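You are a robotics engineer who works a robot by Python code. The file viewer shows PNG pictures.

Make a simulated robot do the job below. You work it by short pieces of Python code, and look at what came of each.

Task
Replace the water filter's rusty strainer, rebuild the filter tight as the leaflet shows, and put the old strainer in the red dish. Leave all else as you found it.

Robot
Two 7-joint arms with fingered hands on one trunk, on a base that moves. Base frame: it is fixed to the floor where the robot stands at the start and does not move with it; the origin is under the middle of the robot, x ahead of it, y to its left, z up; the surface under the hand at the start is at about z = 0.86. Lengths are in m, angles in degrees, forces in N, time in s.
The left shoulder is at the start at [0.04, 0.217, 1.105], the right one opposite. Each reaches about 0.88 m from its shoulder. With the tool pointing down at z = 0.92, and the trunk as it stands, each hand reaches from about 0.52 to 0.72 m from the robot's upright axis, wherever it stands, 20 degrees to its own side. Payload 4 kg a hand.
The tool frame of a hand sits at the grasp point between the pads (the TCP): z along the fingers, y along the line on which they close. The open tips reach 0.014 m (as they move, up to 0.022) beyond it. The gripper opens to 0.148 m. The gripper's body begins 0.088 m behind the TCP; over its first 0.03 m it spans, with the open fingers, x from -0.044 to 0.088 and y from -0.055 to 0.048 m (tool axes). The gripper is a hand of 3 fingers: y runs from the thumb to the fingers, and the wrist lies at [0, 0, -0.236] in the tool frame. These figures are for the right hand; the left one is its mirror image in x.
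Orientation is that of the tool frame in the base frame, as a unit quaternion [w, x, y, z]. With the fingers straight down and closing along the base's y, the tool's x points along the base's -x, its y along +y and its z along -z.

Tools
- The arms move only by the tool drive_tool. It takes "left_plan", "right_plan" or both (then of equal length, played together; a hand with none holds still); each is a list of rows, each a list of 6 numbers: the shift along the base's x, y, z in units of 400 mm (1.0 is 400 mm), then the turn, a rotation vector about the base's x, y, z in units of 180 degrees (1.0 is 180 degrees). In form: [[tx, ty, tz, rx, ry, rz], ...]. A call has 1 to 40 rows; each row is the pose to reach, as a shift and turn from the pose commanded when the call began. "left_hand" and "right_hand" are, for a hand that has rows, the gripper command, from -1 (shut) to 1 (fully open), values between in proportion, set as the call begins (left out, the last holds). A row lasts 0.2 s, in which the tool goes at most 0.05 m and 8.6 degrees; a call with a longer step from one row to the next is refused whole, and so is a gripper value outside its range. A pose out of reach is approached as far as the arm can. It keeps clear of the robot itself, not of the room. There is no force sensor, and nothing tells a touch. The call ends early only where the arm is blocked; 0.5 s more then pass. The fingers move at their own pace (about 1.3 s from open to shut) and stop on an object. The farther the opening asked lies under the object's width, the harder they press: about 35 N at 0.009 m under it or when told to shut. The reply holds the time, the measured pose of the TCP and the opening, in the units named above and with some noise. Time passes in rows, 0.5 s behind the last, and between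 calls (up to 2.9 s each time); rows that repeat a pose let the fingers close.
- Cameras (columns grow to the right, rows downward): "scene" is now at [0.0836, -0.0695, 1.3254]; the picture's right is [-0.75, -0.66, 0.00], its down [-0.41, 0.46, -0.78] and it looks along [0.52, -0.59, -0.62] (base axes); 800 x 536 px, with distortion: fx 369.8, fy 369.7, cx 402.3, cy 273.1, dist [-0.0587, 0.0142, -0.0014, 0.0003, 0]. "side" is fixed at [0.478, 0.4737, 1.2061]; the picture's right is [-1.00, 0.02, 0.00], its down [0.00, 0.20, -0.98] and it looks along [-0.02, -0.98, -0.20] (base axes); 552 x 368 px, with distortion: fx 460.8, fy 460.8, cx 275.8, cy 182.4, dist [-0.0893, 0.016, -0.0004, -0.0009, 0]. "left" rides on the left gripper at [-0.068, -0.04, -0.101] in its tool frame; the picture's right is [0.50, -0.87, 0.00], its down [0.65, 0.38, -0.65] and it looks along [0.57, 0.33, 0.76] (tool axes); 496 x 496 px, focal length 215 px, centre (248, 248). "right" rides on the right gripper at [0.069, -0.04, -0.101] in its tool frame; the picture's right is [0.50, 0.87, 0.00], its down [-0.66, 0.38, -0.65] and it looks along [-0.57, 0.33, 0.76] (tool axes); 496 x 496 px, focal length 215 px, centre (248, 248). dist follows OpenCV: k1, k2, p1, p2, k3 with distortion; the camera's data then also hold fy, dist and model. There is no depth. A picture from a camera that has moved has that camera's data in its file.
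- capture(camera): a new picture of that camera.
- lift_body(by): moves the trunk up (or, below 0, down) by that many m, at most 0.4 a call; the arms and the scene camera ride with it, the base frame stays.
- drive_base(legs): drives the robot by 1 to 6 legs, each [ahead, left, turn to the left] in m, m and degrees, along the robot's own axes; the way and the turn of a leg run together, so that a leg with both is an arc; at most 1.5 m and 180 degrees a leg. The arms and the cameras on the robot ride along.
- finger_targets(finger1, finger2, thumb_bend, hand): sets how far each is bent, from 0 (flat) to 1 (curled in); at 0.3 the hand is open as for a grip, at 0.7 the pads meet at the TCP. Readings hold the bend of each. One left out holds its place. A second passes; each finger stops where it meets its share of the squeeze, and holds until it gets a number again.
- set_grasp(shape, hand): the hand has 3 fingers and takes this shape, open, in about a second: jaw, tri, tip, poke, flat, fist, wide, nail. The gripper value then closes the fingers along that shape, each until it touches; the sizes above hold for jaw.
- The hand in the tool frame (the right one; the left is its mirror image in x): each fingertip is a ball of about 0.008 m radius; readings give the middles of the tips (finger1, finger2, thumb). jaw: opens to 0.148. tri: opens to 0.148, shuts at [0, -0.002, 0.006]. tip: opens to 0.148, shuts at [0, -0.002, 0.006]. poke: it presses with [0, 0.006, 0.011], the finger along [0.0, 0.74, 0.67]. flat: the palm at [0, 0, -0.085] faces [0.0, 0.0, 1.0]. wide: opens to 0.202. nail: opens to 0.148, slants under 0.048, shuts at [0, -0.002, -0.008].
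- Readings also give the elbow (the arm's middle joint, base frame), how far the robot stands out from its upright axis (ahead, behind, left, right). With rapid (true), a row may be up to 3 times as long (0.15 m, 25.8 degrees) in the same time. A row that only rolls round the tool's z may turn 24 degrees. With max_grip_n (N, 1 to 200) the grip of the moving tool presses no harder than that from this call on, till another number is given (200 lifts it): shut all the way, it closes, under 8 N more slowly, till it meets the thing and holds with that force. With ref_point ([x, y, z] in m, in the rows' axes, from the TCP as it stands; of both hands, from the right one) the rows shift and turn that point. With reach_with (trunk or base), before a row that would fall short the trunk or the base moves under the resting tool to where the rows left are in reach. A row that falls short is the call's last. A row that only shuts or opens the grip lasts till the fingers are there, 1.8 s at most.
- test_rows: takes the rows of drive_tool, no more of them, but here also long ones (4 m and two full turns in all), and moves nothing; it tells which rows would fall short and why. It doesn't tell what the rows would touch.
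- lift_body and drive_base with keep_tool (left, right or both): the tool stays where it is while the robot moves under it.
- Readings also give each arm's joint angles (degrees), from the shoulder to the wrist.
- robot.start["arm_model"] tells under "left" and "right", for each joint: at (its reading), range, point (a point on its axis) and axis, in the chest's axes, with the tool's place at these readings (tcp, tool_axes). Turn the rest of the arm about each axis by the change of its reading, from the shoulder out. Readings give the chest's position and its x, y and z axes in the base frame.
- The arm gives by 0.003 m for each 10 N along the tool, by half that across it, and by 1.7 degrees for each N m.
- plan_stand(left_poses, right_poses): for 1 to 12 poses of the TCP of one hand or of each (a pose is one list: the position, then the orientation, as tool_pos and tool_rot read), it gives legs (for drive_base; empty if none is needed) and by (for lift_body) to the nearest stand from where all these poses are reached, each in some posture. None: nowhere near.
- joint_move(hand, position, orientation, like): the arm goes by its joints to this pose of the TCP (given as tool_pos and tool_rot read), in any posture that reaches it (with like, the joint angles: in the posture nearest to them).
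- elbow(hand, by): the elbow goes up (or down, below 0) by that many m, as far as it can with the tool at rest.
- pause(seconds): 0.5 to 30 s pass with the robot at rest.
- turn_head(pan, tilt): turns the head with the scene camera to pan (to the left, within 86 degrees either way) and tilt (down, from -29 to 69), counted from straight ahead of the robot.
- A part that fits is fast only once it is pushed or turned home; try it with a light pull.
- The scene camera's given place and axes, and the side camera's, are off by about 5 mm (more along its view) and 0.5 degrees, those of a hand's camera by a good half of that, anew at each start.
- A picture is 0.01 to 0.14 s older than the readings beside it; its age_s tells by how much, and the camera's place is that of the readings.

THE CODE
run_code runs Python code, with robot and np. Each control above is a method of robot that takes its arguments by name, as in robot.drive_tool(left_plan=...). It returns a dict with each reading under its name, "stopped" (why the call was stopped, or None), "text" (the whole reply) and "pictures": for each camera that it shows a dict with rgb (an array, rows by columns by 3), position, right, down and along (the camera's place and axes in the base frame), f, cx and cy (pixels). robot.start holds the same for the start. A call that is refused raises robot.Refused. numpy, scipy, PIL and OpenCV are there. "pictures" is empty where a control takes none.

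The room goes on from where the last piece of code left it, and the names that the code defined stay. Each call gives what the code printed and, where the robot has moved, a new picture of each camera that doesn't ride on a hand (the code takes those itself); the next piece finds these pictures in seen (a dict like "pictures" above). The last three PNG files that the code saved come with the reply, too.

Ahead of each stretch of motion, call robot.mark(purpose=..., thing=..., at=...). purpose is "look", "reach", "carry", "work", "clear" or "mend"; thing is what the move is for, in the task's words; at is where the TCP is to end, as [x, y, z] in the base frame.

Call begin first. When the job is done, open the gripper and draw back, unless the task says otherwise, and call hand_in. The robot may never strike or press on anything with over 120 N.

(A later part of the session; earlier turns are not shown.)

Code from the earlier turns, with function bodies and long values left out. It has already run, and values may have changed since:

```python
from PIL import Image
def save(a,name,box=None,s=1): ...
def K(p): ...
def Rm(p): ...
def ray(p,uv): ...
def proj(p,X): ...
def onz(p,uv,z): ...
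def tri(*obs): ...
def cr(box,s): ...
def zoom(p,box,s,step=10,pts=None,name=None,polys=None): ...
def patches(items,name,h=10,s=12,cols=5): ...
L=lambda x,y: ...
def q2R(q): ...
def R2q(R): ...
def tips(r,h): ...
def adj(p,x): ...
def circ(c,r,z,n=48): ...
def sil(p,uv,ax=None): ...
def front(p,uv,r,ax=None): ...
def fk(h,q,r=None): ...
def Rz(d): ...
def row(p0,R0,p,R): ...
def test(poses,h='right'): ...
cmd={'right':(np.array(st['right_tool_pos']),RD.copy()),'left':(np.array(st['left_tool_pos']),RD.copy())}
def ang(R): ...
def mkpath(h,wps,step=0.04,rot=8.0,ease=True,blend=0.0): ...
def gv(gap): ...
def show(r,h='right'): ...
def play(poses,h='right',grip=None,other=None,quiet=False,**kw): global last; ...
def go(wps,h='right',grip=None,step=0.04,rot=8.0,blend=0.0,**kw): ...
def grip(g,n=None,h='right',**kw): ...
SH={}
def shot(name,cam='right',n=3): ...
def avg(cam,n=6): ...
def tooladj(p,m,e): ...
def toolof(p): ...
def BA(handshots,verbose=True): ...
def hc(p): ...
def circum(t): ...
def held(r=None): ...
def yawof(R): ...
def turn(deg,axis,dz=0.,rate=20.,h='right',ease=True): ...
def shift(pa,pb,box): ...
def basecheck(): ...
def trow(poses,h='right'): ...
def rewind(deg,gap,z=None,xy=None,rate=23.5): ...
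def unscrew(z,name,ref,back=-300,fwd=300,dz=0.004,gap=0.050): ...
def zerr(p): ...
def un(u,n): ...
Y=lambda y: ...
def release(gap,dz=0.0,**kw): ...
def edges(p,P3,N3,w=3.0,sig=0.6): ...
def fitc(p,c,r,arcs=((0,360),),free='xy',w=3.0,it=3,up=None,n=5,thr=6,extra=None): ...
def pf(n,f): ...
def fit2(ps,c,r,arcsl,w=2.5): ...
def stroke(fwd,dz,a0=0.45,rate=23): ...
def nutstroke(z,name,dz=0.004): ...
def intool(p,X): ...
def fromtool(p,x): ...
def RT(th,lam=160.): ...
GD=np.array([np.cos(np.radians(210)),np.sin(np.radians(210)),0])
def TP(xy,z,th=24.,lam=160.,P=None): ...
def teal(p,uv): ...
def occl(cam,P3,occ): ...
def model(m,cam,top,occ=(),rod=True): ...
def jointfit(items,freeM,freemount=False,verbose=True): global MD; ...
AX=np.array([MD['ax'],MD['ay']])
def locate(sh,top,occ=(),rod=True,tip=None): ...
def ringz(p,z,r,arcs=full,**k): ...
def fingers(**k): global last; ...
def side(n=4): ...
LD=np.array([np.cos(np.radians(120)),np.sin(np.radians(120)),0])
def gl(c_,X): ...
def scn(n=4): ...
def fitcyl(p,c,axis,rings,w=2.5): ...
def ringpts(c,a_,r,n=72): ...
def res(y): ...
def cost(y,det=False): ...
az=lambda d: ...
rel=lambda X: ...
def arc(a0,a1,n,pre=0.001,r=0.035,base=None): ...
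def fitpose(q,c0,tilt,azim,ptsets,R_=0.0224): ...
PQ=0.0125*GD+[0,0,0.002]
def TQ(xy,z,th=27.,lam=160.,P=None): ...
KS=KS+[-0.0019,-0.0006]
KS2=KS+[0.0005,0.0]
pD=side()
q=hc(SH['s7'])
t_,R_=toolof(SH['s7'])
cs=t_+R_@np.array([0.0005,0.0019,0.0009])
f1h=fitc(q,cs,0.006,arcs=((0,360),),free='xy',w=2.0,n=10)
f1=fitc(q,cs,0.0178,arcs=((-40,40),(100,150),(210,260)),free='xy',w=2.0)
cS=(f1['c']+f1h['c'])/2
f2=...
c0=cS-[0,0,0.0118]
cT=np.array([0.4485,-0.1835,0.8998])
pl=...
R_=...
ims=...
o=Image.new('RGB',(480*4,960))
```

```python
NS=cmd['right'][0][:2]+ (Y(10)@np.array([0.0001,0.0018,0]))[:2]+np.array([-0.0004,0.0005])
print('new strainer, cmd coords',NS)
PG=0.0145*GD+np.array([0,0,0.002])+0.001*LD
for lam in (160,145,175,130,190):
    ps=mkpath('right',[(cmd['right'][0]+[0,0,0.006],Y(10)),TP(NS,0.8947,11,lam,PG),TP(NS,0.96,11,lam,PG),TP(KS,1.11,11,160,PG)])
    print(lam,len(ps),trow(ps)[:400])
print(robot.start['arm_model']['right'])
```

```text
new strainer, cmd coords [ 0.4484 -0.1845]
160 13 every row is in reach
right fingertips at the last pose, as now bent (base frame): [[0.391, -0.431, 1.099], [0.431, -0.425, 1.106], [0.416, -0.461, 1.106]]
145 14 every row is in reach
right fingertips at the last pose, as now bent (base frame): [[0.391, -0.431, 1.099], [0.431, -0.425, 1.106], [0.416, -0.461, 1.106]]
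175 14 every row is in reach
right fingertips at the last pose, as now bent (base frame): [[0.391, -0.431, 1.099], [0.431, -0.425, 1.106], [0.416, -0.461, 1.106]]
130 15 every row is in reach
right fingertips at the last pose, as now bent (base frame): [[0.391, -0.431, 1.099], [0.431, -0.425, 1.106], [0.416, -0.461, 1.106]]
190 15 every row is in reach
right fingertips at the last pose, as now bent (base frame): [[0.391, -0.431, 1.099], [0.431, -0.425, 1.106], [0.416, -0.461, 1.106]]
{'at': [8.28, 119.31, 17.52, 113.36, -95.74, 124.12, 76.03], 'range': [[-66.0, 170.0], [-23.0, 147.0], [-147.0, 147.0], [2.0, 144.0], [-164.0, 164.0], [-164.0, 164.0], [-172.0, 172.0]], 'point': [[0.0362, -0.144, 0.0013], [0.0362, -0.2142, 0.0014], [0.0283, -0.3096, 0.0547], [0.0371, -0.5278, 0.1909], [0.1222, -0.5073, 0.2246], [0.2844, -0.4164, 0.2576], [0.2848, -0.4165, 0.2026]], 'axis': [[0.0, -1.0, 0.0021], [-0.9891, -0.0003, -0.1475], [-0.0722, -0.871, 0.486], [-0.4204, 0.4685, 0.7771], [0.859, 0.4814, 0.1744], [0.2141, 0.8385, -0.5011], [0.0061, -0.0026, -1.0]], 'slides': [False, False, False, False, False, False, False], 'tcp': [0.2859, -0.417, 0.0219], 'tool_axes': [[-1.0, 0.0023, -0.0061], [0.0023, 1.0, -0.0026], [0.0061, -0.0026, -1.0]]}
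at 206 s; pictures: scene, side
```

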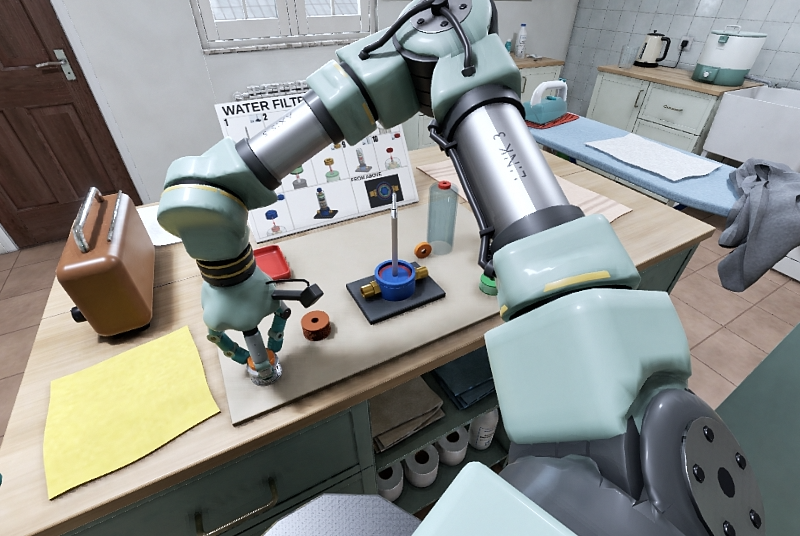

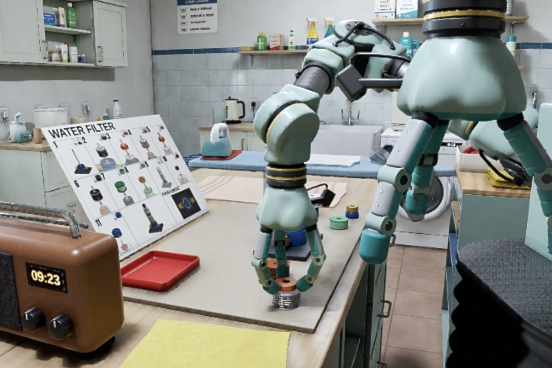

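```python
robot.mark(purpose='clear',thing='seal',at=(cmd['right'][0]+[0,0,0.003]).tolist())
r=release(0.040,dz=0.003); show(r)
r=fingers(finger2=0.50,thumb_bend=0.53)
pH=shot('s8'); pD=side(); pS=scn()
q=hc(pH); t_,R_=toolof(pH)
cs=t_+R_@np.array([0.0,0.0018,0.0045])
f1=fitc(q,cs,0.0178,arcs=((-40,40),(100,160),(200,260)),free='xy',w=3.0)
f1h=fitc(q,f1['c'],0.006,arcs=((0,360),),free='xy',w=2.0,n=10)
cS=(f1['c']+f1h['c'])/2; print(intool(pH,f1['c'])*1000,intool(pH,f1h['c'])*1000)
f2=fitc(q,cS-[0,0,0.034],0.0222,arcs=((-65,65),),free='xy',w=2)
f3=fitc(q,cS-[0,0,0.008],0.0222,arcs=((-60,120),(200,230)),free='xy',w=2)
print('bottom rim',(f2['c']-cS)*1000,f2['med'],'top rim',(f3['c']-cS)*1000,f3['med'])
c0=cS-[0,0,0.008]
pl=[(proj(q,circ(cS,0.0178,cS[2])),(0,255,0)),(proj(q,circ(cS,0.006,cS[2])),(0,255,0)),(proj(q,circ(cS,0.0178,cS[2]-0.008)),(0,255,255)),(proj(q,circ(cS,0.006,cS[2]-0.008)),(0,255,255)),
(proj(q,circ(c0,0.0222,c0[2])),(255,255,0)),(proj(q,circ(c0,0.0222,c0[2]-0.026)),(255,0,255))]
zoom(q,(195,170,295,275),9,name='a_hand.png',polys=pl);zoom(q,(195,170,295,275),9,name='a_hand2.png'); zoom(pD,(260,265,312,315),18,name='a_side.png')
```

```text
t=207.3 stop=None p=[ 0.448  -0.1852  0.9119] err_mm=[-1.2  1.6  0.7] rerr=[ 0.22  0.13 -0.13] gap=0.0393 bend=[0.59, 0.59, 0.6]
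  tips=[[0.024, 0.0134, 0.0066], [-0.0247, 0.0123, 0.0063], [0.0004, -0.0274, 0.0061]] q=[-54.9, 146.3, 48.7, 113.9, -89.4, 72.9, 124.1] chest=[0.0052, 0.0001, 1.1047]
t=208.8 stop=None p=[ 0.4477 -0.1854  0.9115] err_mm=[-1.5  1.4  0.3] rerr=[ 0.22  0.13 -0.13] gap=0.0432 bend=[0.59, 0.51, 0.53]
  tips=[[0.024, 0.0134, 0.0066], [-0.0365, 0.0212, 0.0058], [0.0, -0.0397, 0.0051]] q=[-54.9, 146.3, 48.7, 114.0, -89.5, 72.8, 124.2] chest=[0.0053, 0.0001, 1.1047]
[-1.4652  1.6716  4.4969] [-1.3804  0.9997  4.4943]
bottom rim [ -0.0696   0.3022 -34.    ] 0.3468209144514891 top rim [-1.1339  1.0055 -8.    ] 0.191575516764977
at 209 s; pictures: scene, side, a_hand.png, a_hand2.png, a_side.png
```

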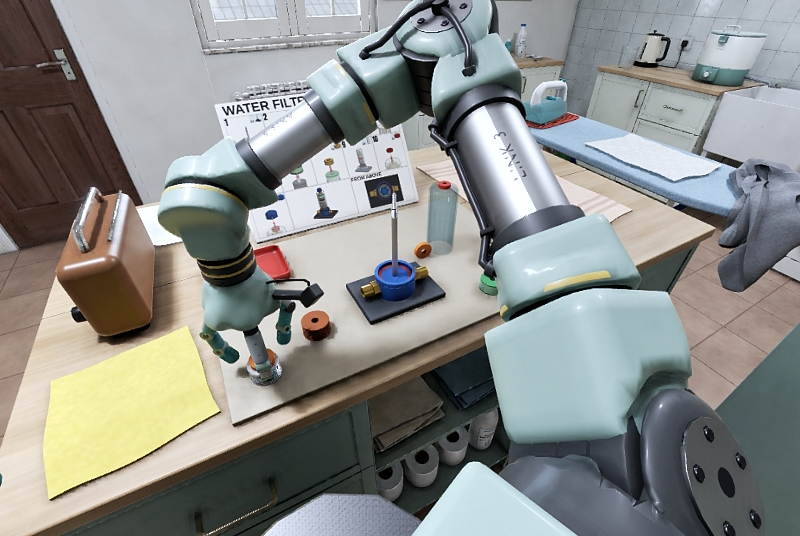

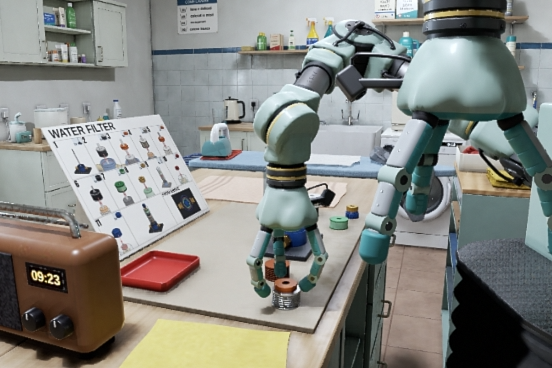

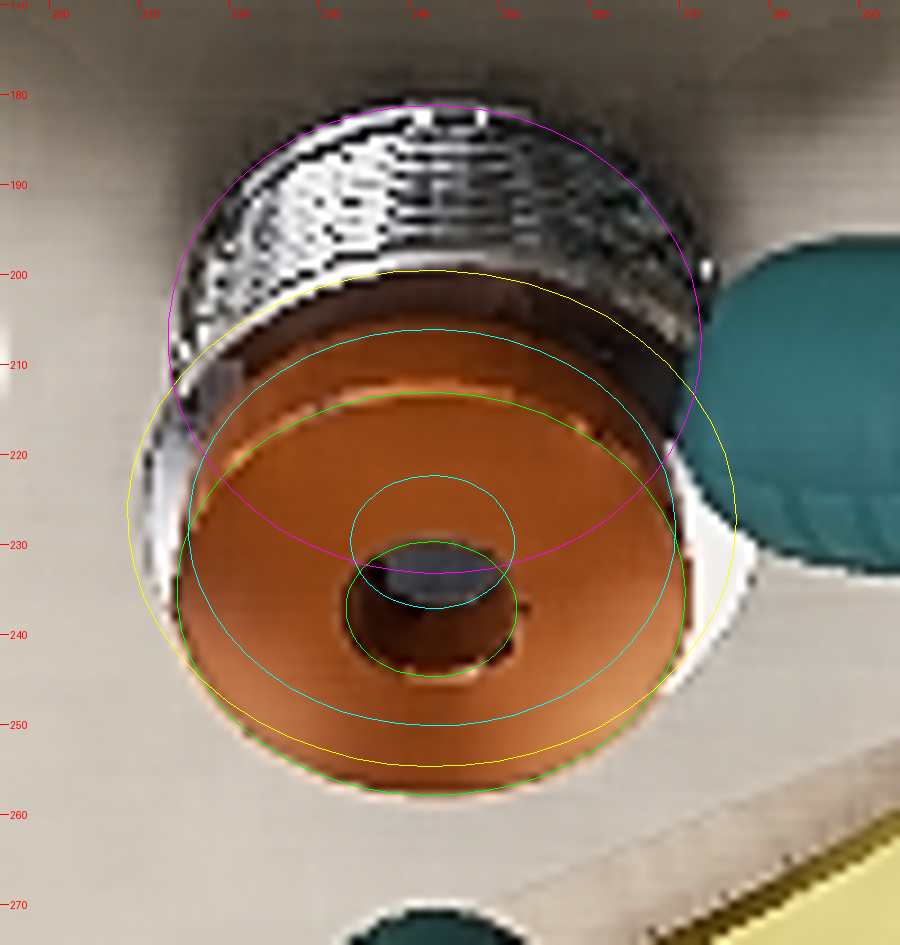

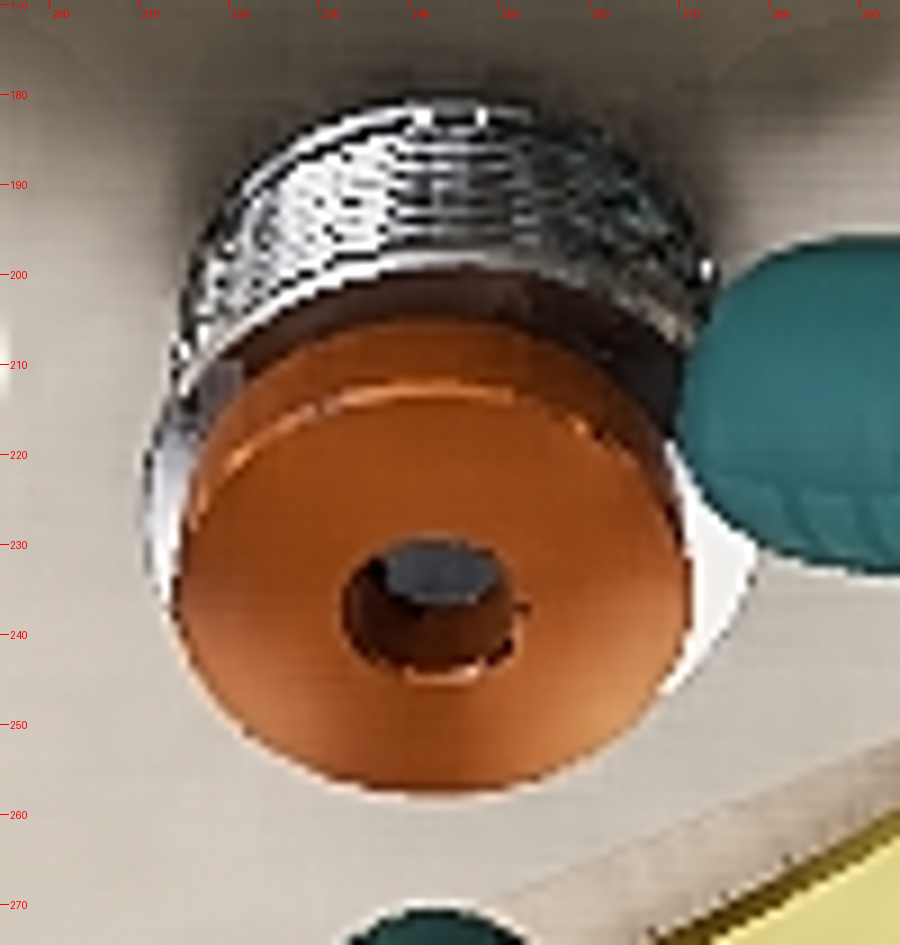

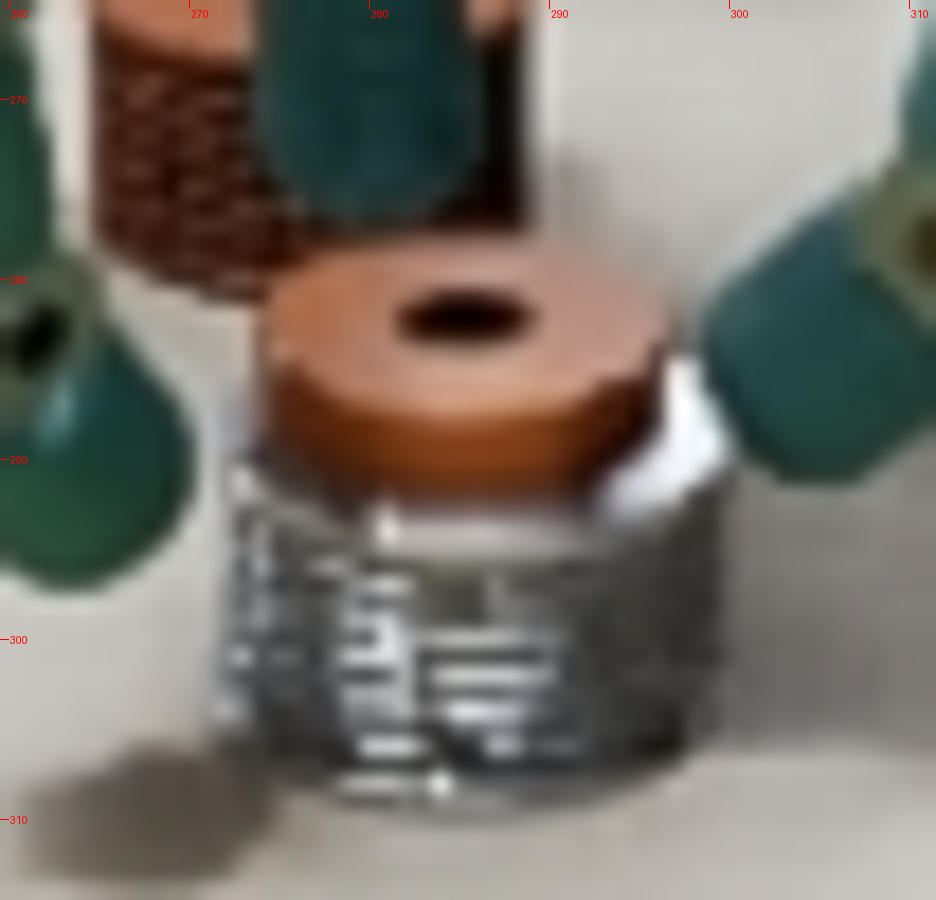

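```python
NS=(cmd['right'][0]+Y(10)@np.array([-0.0014,0.0013,0]))[:2]+np.array([-0.0011,0.0010])
PG=0.0135*GD+0.002*LD+np.array([0,0,0.002]); TH=10.5
w1=TP(NS,0.9085,TH*0.7,160,PG*np.array([0.85,0.85,1])); w2=TP(NS,0.8945,TH,160,PG)
print(NS,w1[0],w2[0])
robot.mark(purpose='reach',thing='new strainer',at=w2[0].tolist())
r=go([w1,w2],step=0.01,rot=5,blend=0.4)
pH=shot('n1s'); pD=side(); print('zerr',zerr(pH))
q=hc(pH); t_,R_=toolof(pH)
def fitstack(q,c0,w=3.0):
    f1=fitc(q,c0,0.0178,arcs=((-50,50),(100,160),(200,260)),free='xy',w=w)
    f1h=fitc(q,f1['c'],0.006,arcs=((0,360),),free='xy',w=2.0,n=10)
    return f1,f1h
c0=t_+R_@PG; c0[2]+=0.9078-0.8945
f1,f1h=fitstack(q,c0); cS=(f1['c']+f1h['c'])/2
f3=fitc(q,cS-[0.001,-0.001,0.008],0.0222,arcs=((-50,50),),free='xy',w=2)
GL=lambda sh,X:np.round(np.array([intool(sh,X)@GD,intool(sh,X)@LD,intool(sh,X)[2]])*1000,1)
print('seal top',GL(pH,cS),'strainer top',GL(pH,f3['c']),(f3['c']-cS)*1000)
c0=f3['c']
pl=[(proj(q,circ(cS,0.0178,cS[2])),(0,255,0)),(proj(q,circ(cS,0.006,cS[2])),(0,255,0)),(proj(q,circ(c0,0.0222,c0[2])),(255,255,0)),(proj(q,circ(c0,0.0222,c0[2]-0.026)),(255,0,255))]
zoom(q,(160,170,300,290),7,name='a_hand.png',polys=pl); zoom(pD,(255,260,325,320),14,name='a_side.png')
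```

```text
[ 0.4493 -0.1843] [ 0.4377 -0.1819  0.909 ] [ 0.4358 -0.1815  0.894 ]
t=210.4 stop=None p=[ 0.4341 -0.1821  0.8937] err_mm=[-1.653  -0.6086 -0.3063] rerr=[ 0.08 -0.11  0.04] gap=0.0432 bend=[0.59, 0.5, 0.53]
  tips=[[0.024, 0.0134, 0.0066], [-0.0373, 0.0224, 0.0062], [0.0, -0.0397, 0.0051]] q=[-56.0, 146.6, 49.7, 126.2, -108.6, 71.5, 145.4] chest=[0.0038, -0.0009, 1.1043]
zerr 0.5594773272347142
seal top [ 16.4   1.2 -11. ] strainer top [13.5  1.6 -3.4] [-1.1275  0.9387 -8.    ]
at 210 s; pictures: scene, side, a_hand.png, a_side.png
```

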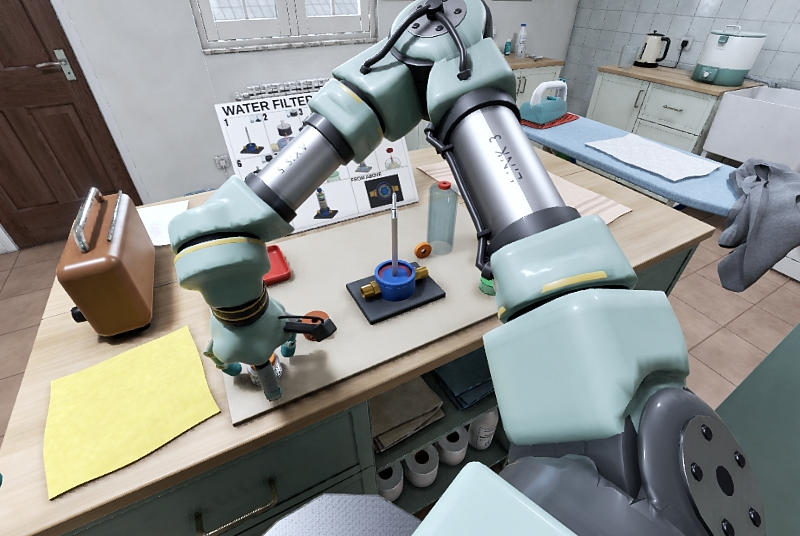

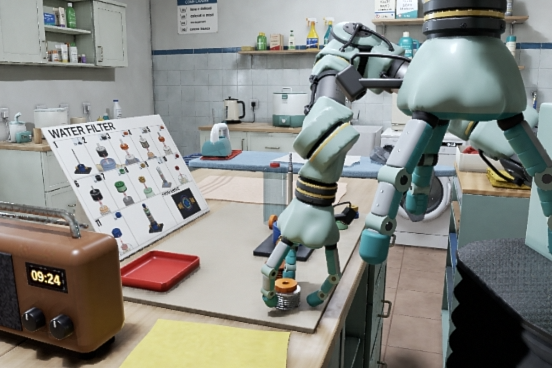

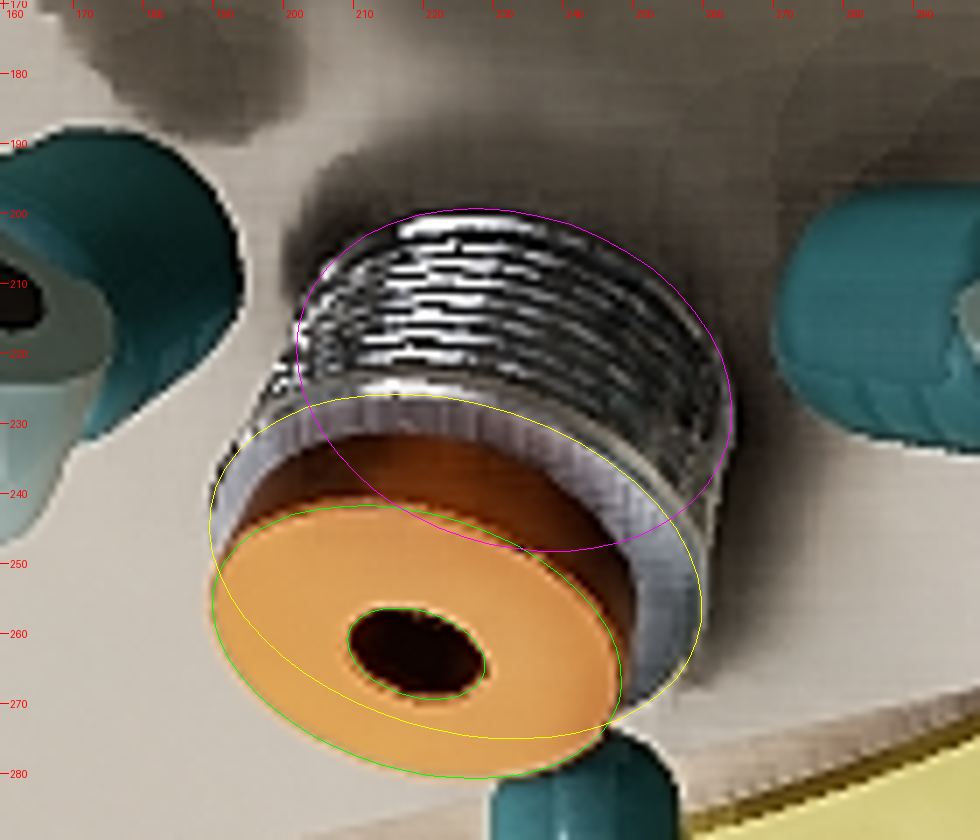

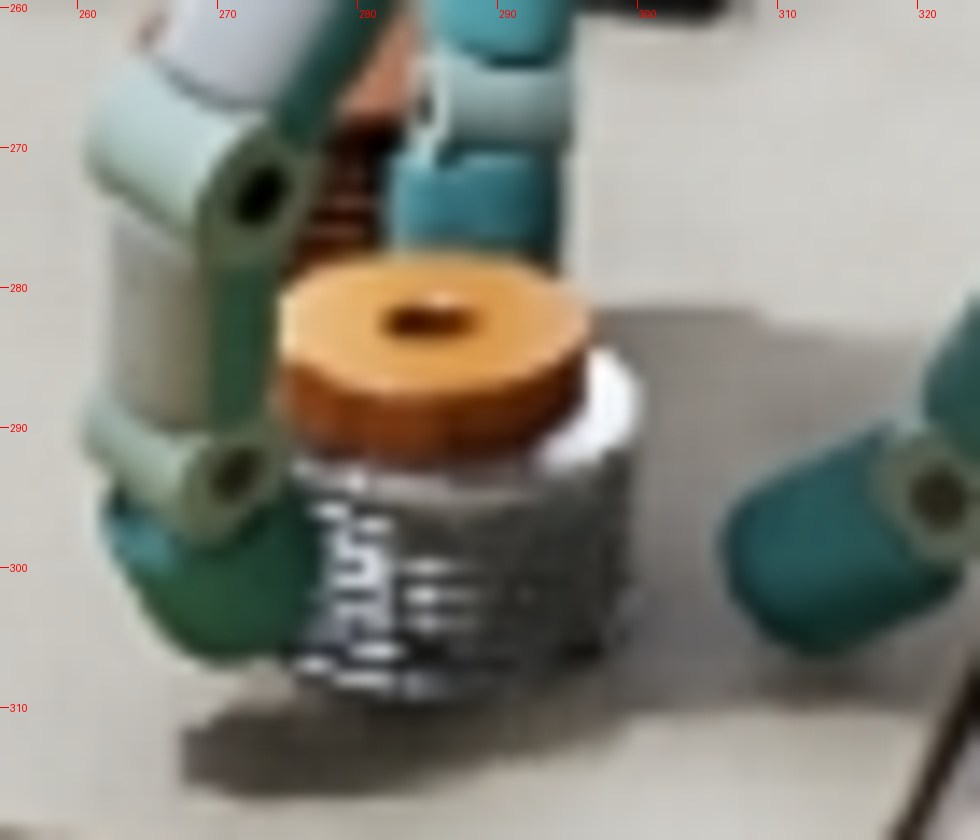

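```python
p_,R_=cmd['right']; p1=p_-R_@(0.0007*GD)+[0,0,0.0008]
robot.mark(purpose='reach',thing='new strainer',at=p1.tolist())
r=play([(p1,R_)],max_grip_n=16,quiet=True)
r=fingers(finger1=0.72,finger2=0.625,thumb_bend=0.59)
pH=shot('n2s'); pD=side()
def stackfit(pH,gl0,name='a_hand.png',up=None):
    q=hc(pH); c0=fromtool(pH,(gl0[0]*GD+gl0[1]*LD+np.array([0,0,gl0[2]]))/1000)
    f1,f1h=fitstack(q,c0); cS=(f1['c']+f1h['c'])/2
    f3=fitc(q,cS-[0.001,-0.001,0.008],0.0222,arcs=((-45,45),),free='xy',w=2)
    f2=fitc(q,f3['c']-[0,0,0.026],0.0222,arcs=((-50,50),),free='xy',w=2)
    print('seal top',GL(pH,cS),'strainer top',GL(pH,f3['c']),(f3['c']-cS)*1000,'bottom-top',(f2['c']-f3['c'])*1000)
    c0=f3['c']
    pl=[(proj(q,circ(cS,0.0178,cS[2])),(0,255,0)),(proj(q,circ(cS,0.006,cS[2])),(0,255,0)),(proj(q,circ(c0,0.0222,c0[2])),(255,255,0)),(proj(q,circ(c0,0.0222,c0[2]-0.026)),(255,0,255))]
    zoom(q,(160,170,300,290),7,name=name,polys=pl); return cS,f3['c'],f2['c']
stackfit(pH,(17,1.2,-10.2)); zoom(pD,(255,260,325,320),14,name='a_side.png')
```

```text
t=212.3 stop=None p=[ 0.4319 -0.1814  0.8944] err_mm=[-3.2063 -0.144  -0.2788] rerr=[ 0.22 -0.22 -0.06] gap=0.0246 bend=[0.65, 0.55, 0.59]
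  tips=[[0.0144, 0.0079, 0.0077], [-0.0292, 0.0178, 0.0083], [-0.0005, -0.0289, 0.0074]] q=[-55.9, 146.6, 49.8, 126.5, -108.6, 71.6, 145.6] chest=[0.0036, -0.0009, 1.1043]
seal top [ 15.8   1.2 -10.4] strainer top [12.7  2.3 -2.9] [-1.1461  1.5714 -8.    ] bottom-top [  2.168   -0.8336 -26.    ]
at 212 s; pictures: scene, side, a_hand.png, a_side.png
```

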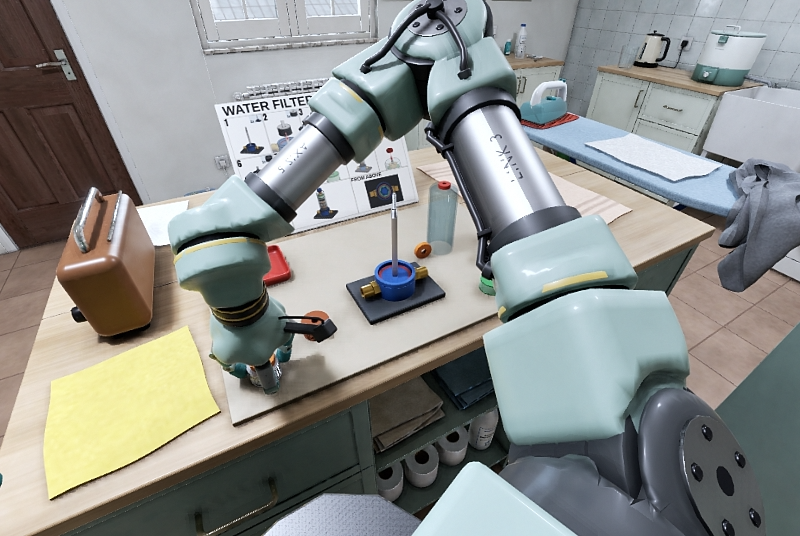

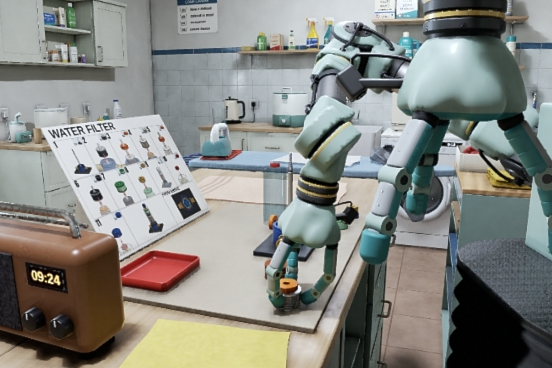

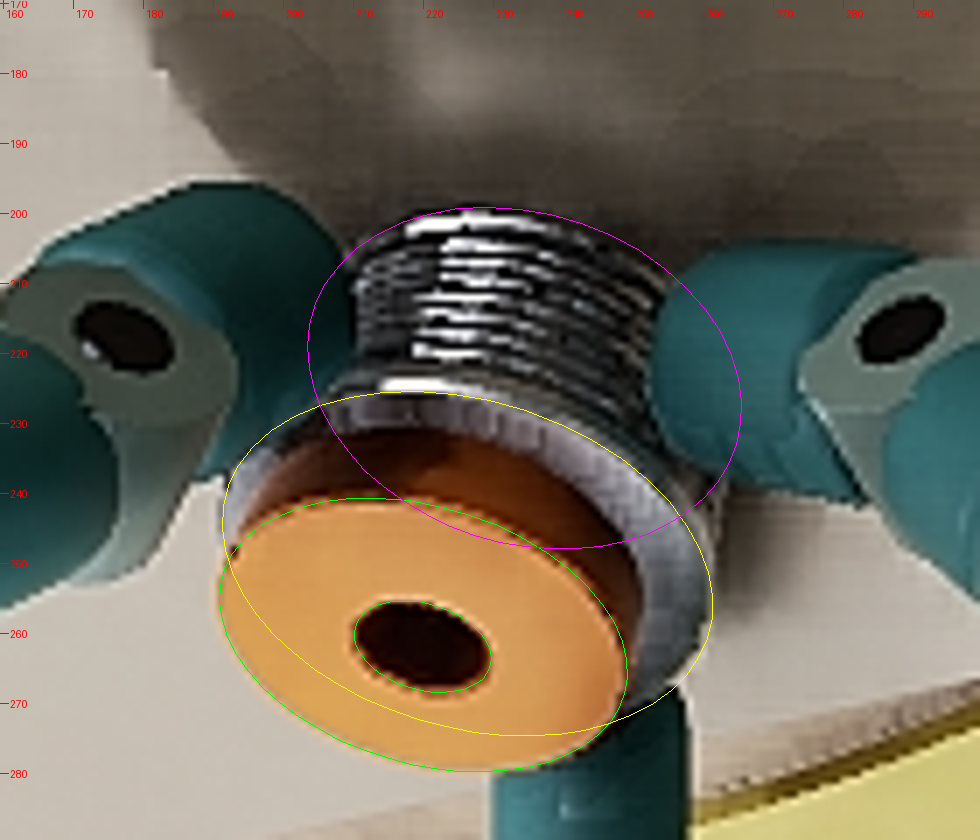

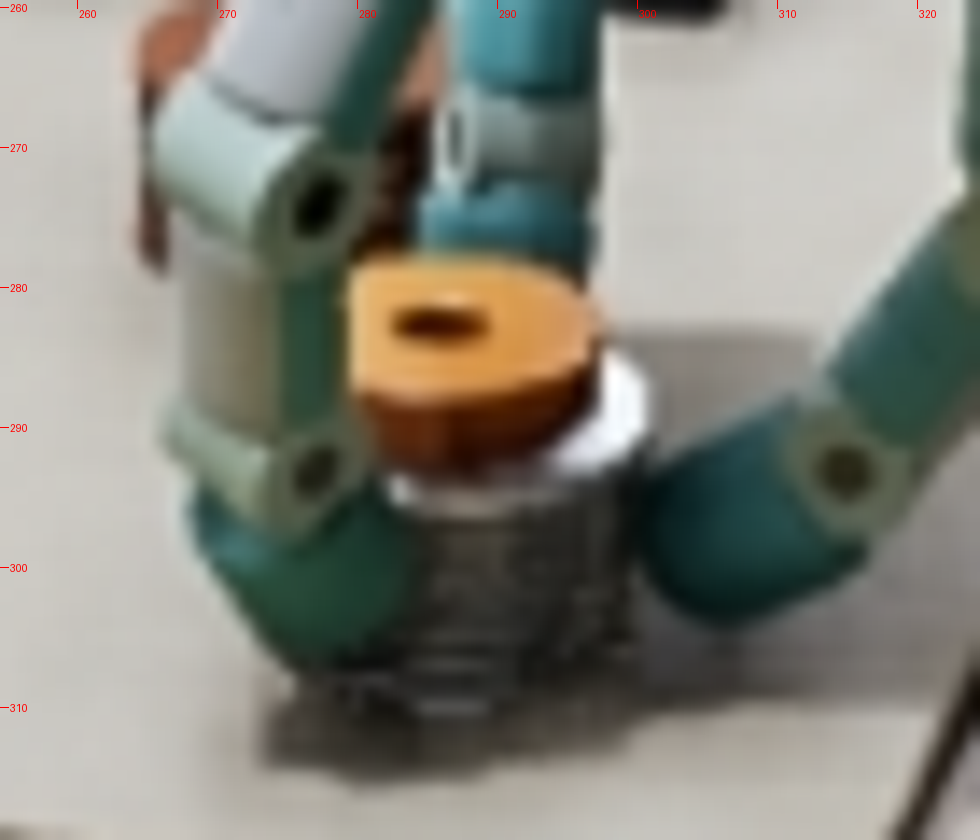

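```python
p_,R_=cmd['right']
robot.mark(purpose='carry',thing='new strainer',at=TP(KS2,1.105,TH,160,PG)[0].tolist())
r=go([(p_+[0,0,0.004],R_,0.005),(p_+[0.001,-0.002,0.03],R_,0.015)])
pH=shot('n3s'); pD=side()
stackfit(pH,(15.8,1.2,-10.4)); zoom(pD,(255,240,325,320),11,name='a_side.png')
print(shift(SH['n2s'],pH,(195,242,245,278)),shift(SH['n2s'],pH,(215,203,245,228)))
```

```text
t=213.7 stop=None p=[ 0.4336 -0.1832  0.9245] err_mm=[-2.5063  0.056  -0.1788] rerr=[ 0.07 -0.    0.03] gap=0.0243 bend=[0.65, 0.55, 0.59]
  tips=[[0.0125, 0.0093, 0.0072], [-0.0292, 0.0178, 0.0083], [0.0002, -0.0279, 0.0058]] q=[-51.8, 145.9, 50.8, 125.7, -103.9, 73.5, 141.1] chest=[0.0038, -0.0009, 1.1043]
seal top [ 15.5   2.3 -10.4] strainer top [12.2  3.6 -2.9] [-1.303   1.8145 -8.    ] bottom-top [  2.3517   0.1033 -26.    ]
[1.69 1.31] [1.06 1.49]
at 214 s; pictures: scene, side, a_hand.png, a_side.png
```

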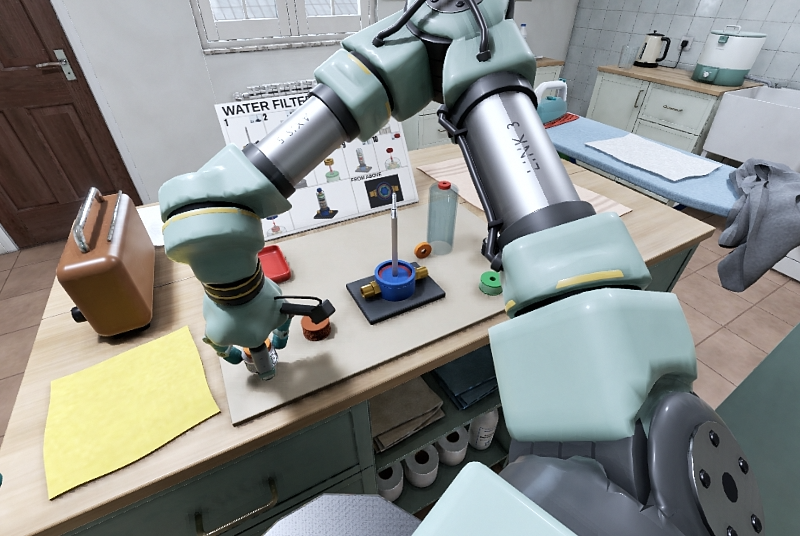

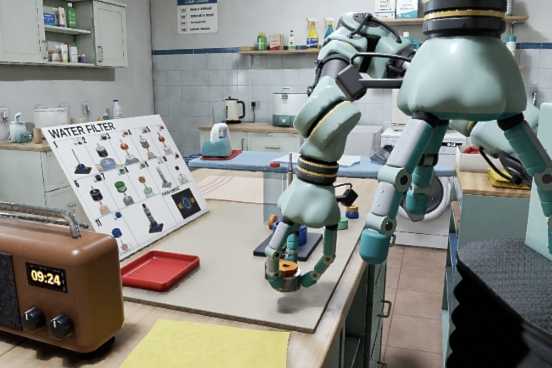

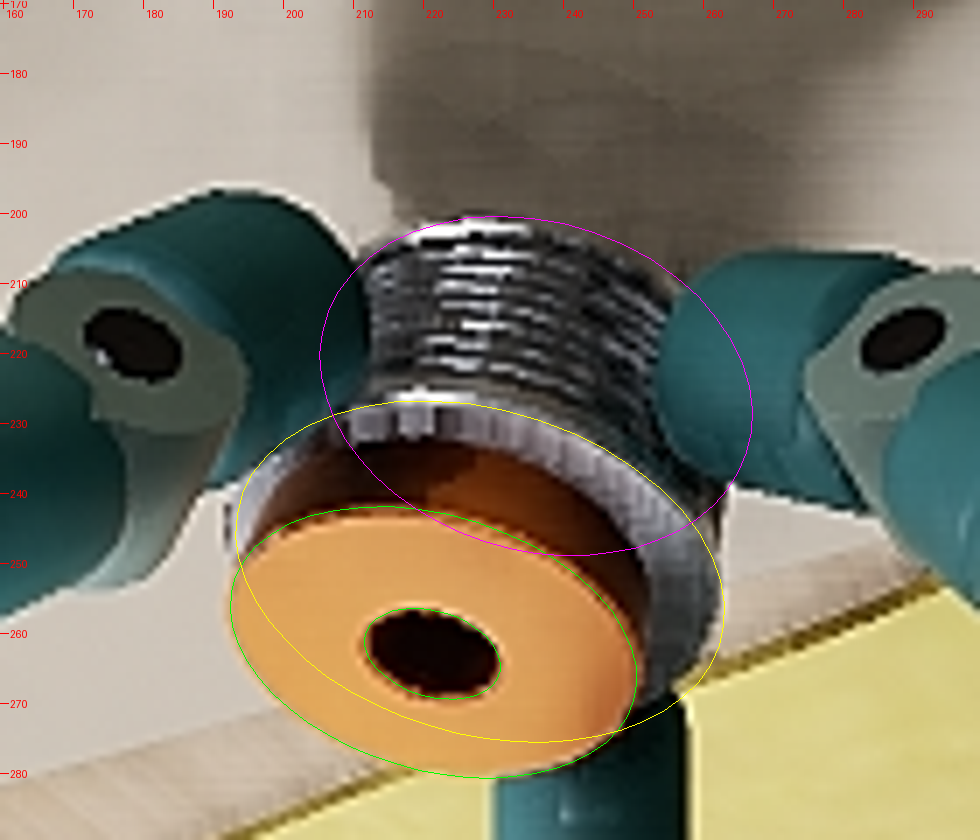

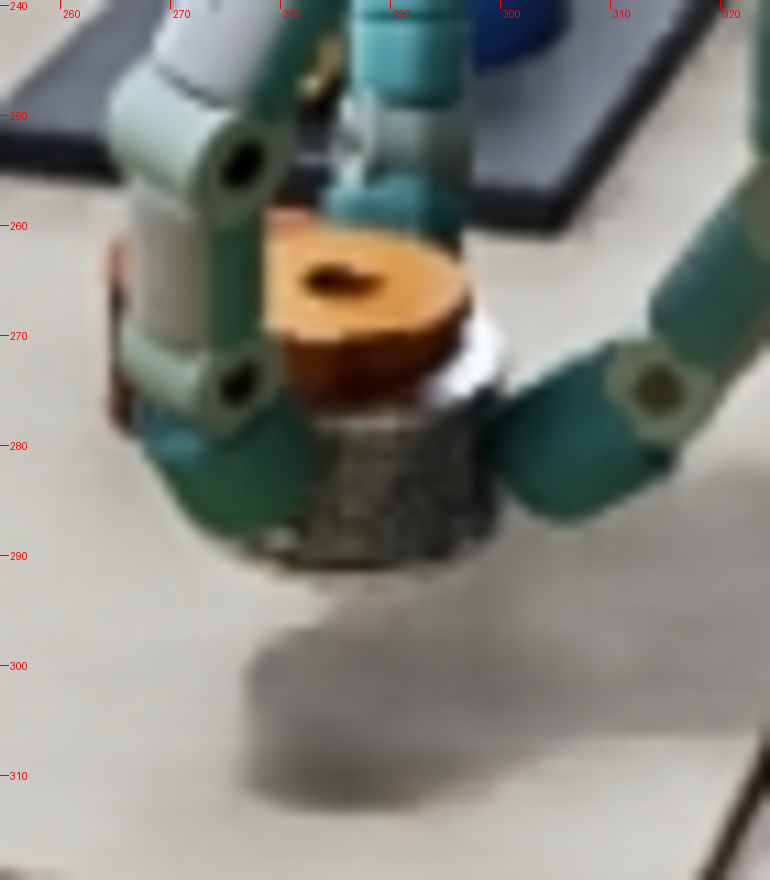

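```python
PS=0.0118*GD+0.003*LD+np.array([0,0,0.002])
hov=TP((0.4280,-0.4430),1.103,TH,160,PS)
p_,R_=cmd['right']
mid=np.array([hov[0][0],-0.33,hov[0][2]+0.002])
robot.mark(purpose='carry',thing='new strainer',at=hov[0].tolist())
ps=mkpath('right',[(mid,R_),hov],step=0.03,blend=1.5)
print(len(ps),trow(ps)[:100])
r=play(ps)
pH=shot('n4s'); pD=side(); pS=scn()
stackfit(pH,(15.5,2.3,-10.4)); zoom(pD,(255,140,325,220),11,name='a_side.png'); save(pH['rgb'],'a_hand2.png',s=2)
```

```text
13 every row is in reach
right fingertips at the last pose, as now bent (base frame): [[0.402, -0.436, 
t=217.1 stop=None p=[ 0.4128 -0.4433  1.1022] err_mm=[-2.9288 -1.5738 -0.6161] rerr=[ 0.2  -0.1   0.04] gap=0.0242 bend=[0.65, 0.55, 0.59]
  tips=[[0.0125, 0.0093, 0.0072], [-0.0292, 0.0178, 0.0083], [0.0002, -0.0279, 0.0058]] q=[-13.2, 120.3, 29.9, 102.7, -99.8, 107.5, 71.3] chest=[0.0034, -0.0005, 1.1034]
seal top [ 16.    2.6 -10.3] strainer top [12.7  3.8 -2.8] [-1.3068  1.8002 -8.    ] bottom-top [ -0.3008   0.7723 -26.    ]
at 217 s; pictures: scene, side, a_hand.png, a_side.png, a_hand2.png
```

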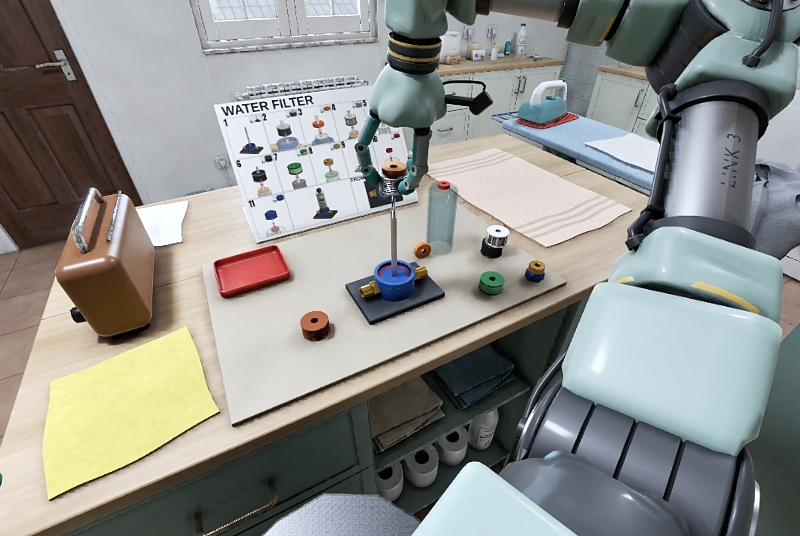

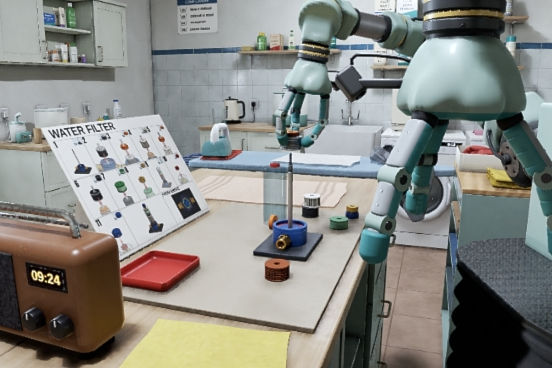

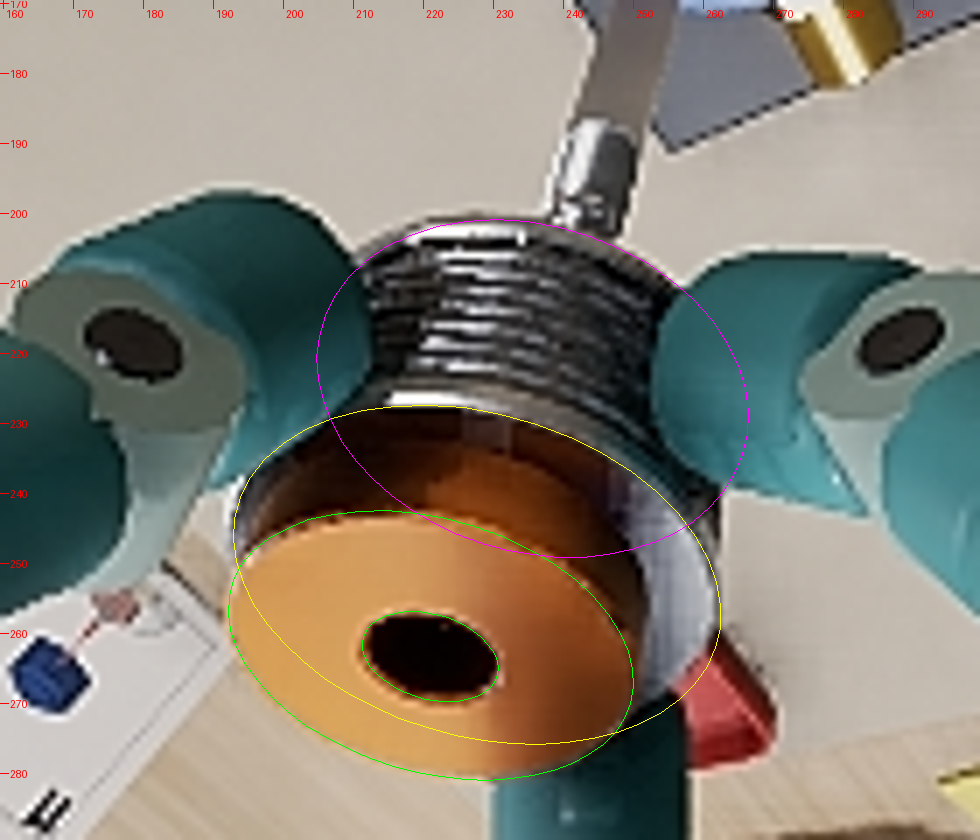

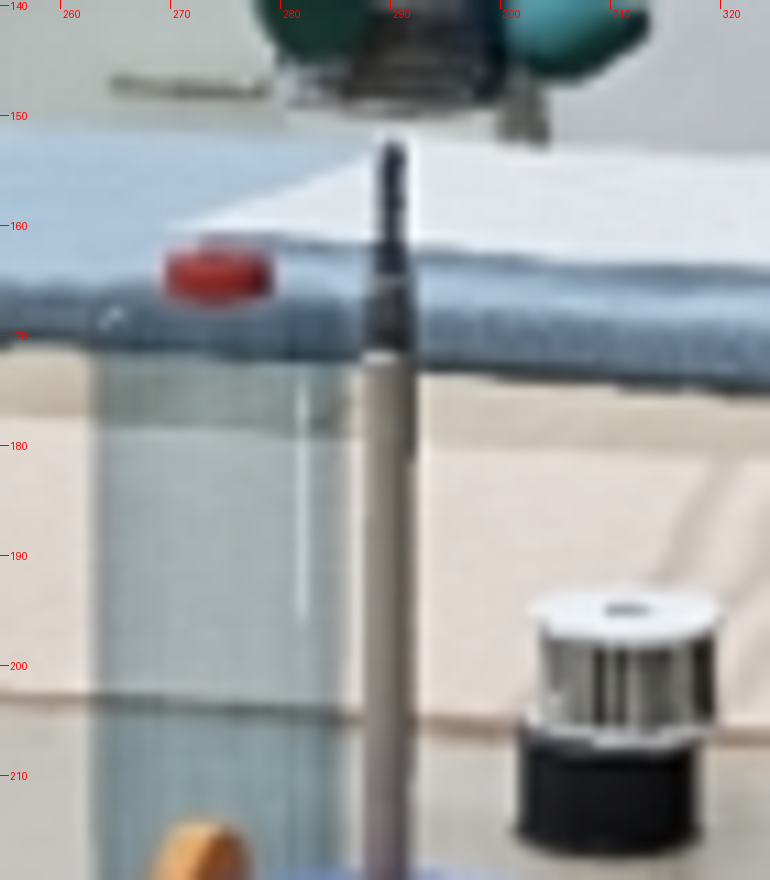

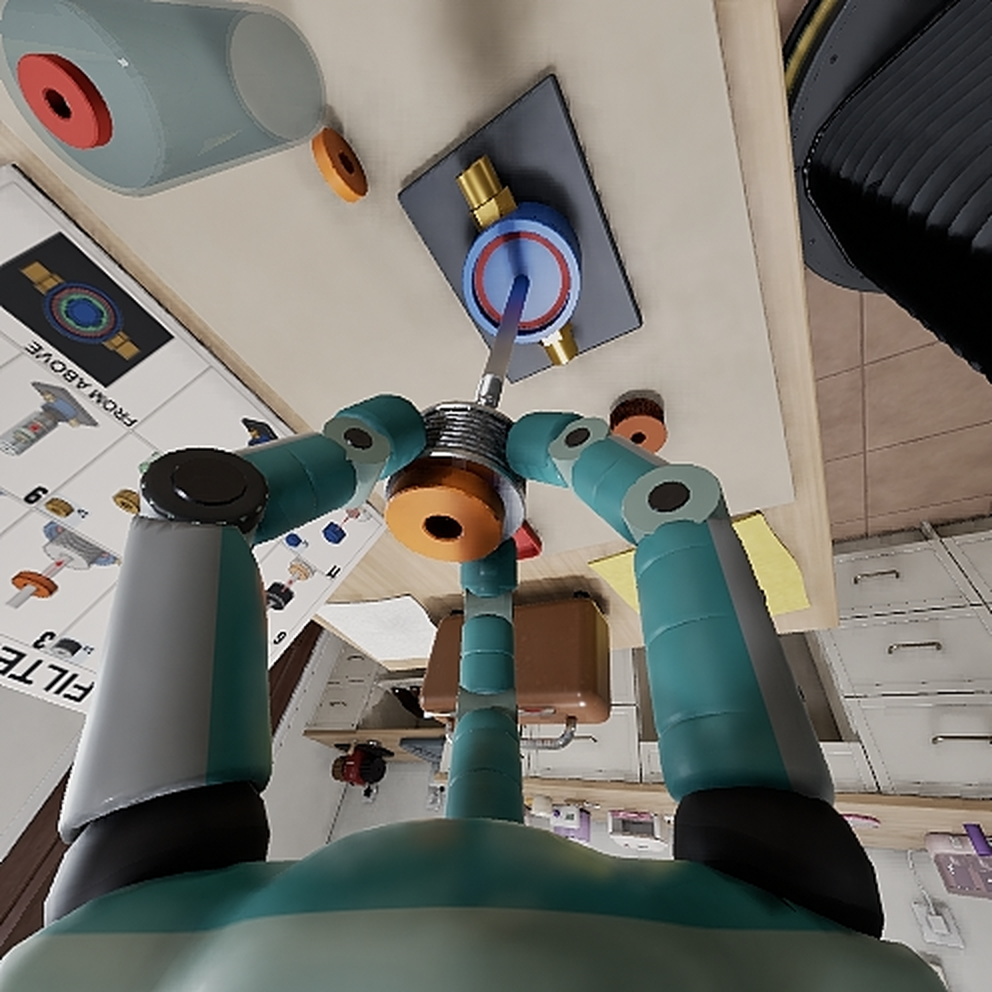

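```python
c_=locate(SH['n4s'],0.92,occ=[(AX,0.0235,1.08,1.115)])
def W(c_,g,l,z): return c_['t']+c_['R']@((g*GD+l*LD+np.array([0,0,z]))/1000)
sT=W(c_,16.0,2.6,-10.3)
f1,f1h=fitstack(c_,sT); cS=(f1['c']+f1h['c'])/2
f3=fitc(c_,cS+[-0.001,0.001,-0.008],0.0222,arcs=((-45,45),(60,110)),free='xy',w=1.5)
f2=fitc(c_,f3['c']-[0,0,0.026],0.0222,arcs=((-50,50),),free='xy',w=2)
A3=np.r_[AX,0]
print('seal',(cS-A3)*1000,'top',(f3['c']-A3)*1000,f3['med'],'bottom',(f2['c']-A3)*1000,f2['med'])
def overlay(p,cS,cT,cB): return [(proj(p,circ(cS,0.0178,cS[2])),(0,255,0)),(proj(p,circ(cS,0.006,cS[2])),(0,255,0)),(proj(p,circ(cT,0.0222,cT[2])),(255,255,0)),(proj(p,circ(cB,0.0222,cB[2])),(255,0,255)),(proj(p,[[*AX,1.0],[*AX,1.0743]]),(255,0,0))]
zoom(c_,(170,160,290,290),7,name='a_hand.png',polys=overlay(c_,cS,f3['c'],f2['c']))
zoom(pD,(270,122,315,175),18,name='a_side.png',polys=overlay(pD,cS,f3['c'],f2['c']))
zoom(pS,(368,152,420,215),15,name='a_scene.png',polys=overlay(pS,cS,f3['c'],f2['c']))
```

```text
n 152 med 0.13 d [ 0.7 -0.5  0.8] [-0.05 -0.12 -0.03] true-cmd [-1.8  0.1  0.7] tip None
seal [  -0.3339   -1.8806 1116.6088] top [  -1.3127   -0.7268 1108.6088] 0.28824019208578333 bottom [  -1.6753    0.3863 1082.6088] 0.5677910497477145
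at 217 s; pictures: a_hand.png, a_side.png, a_scene.png
```

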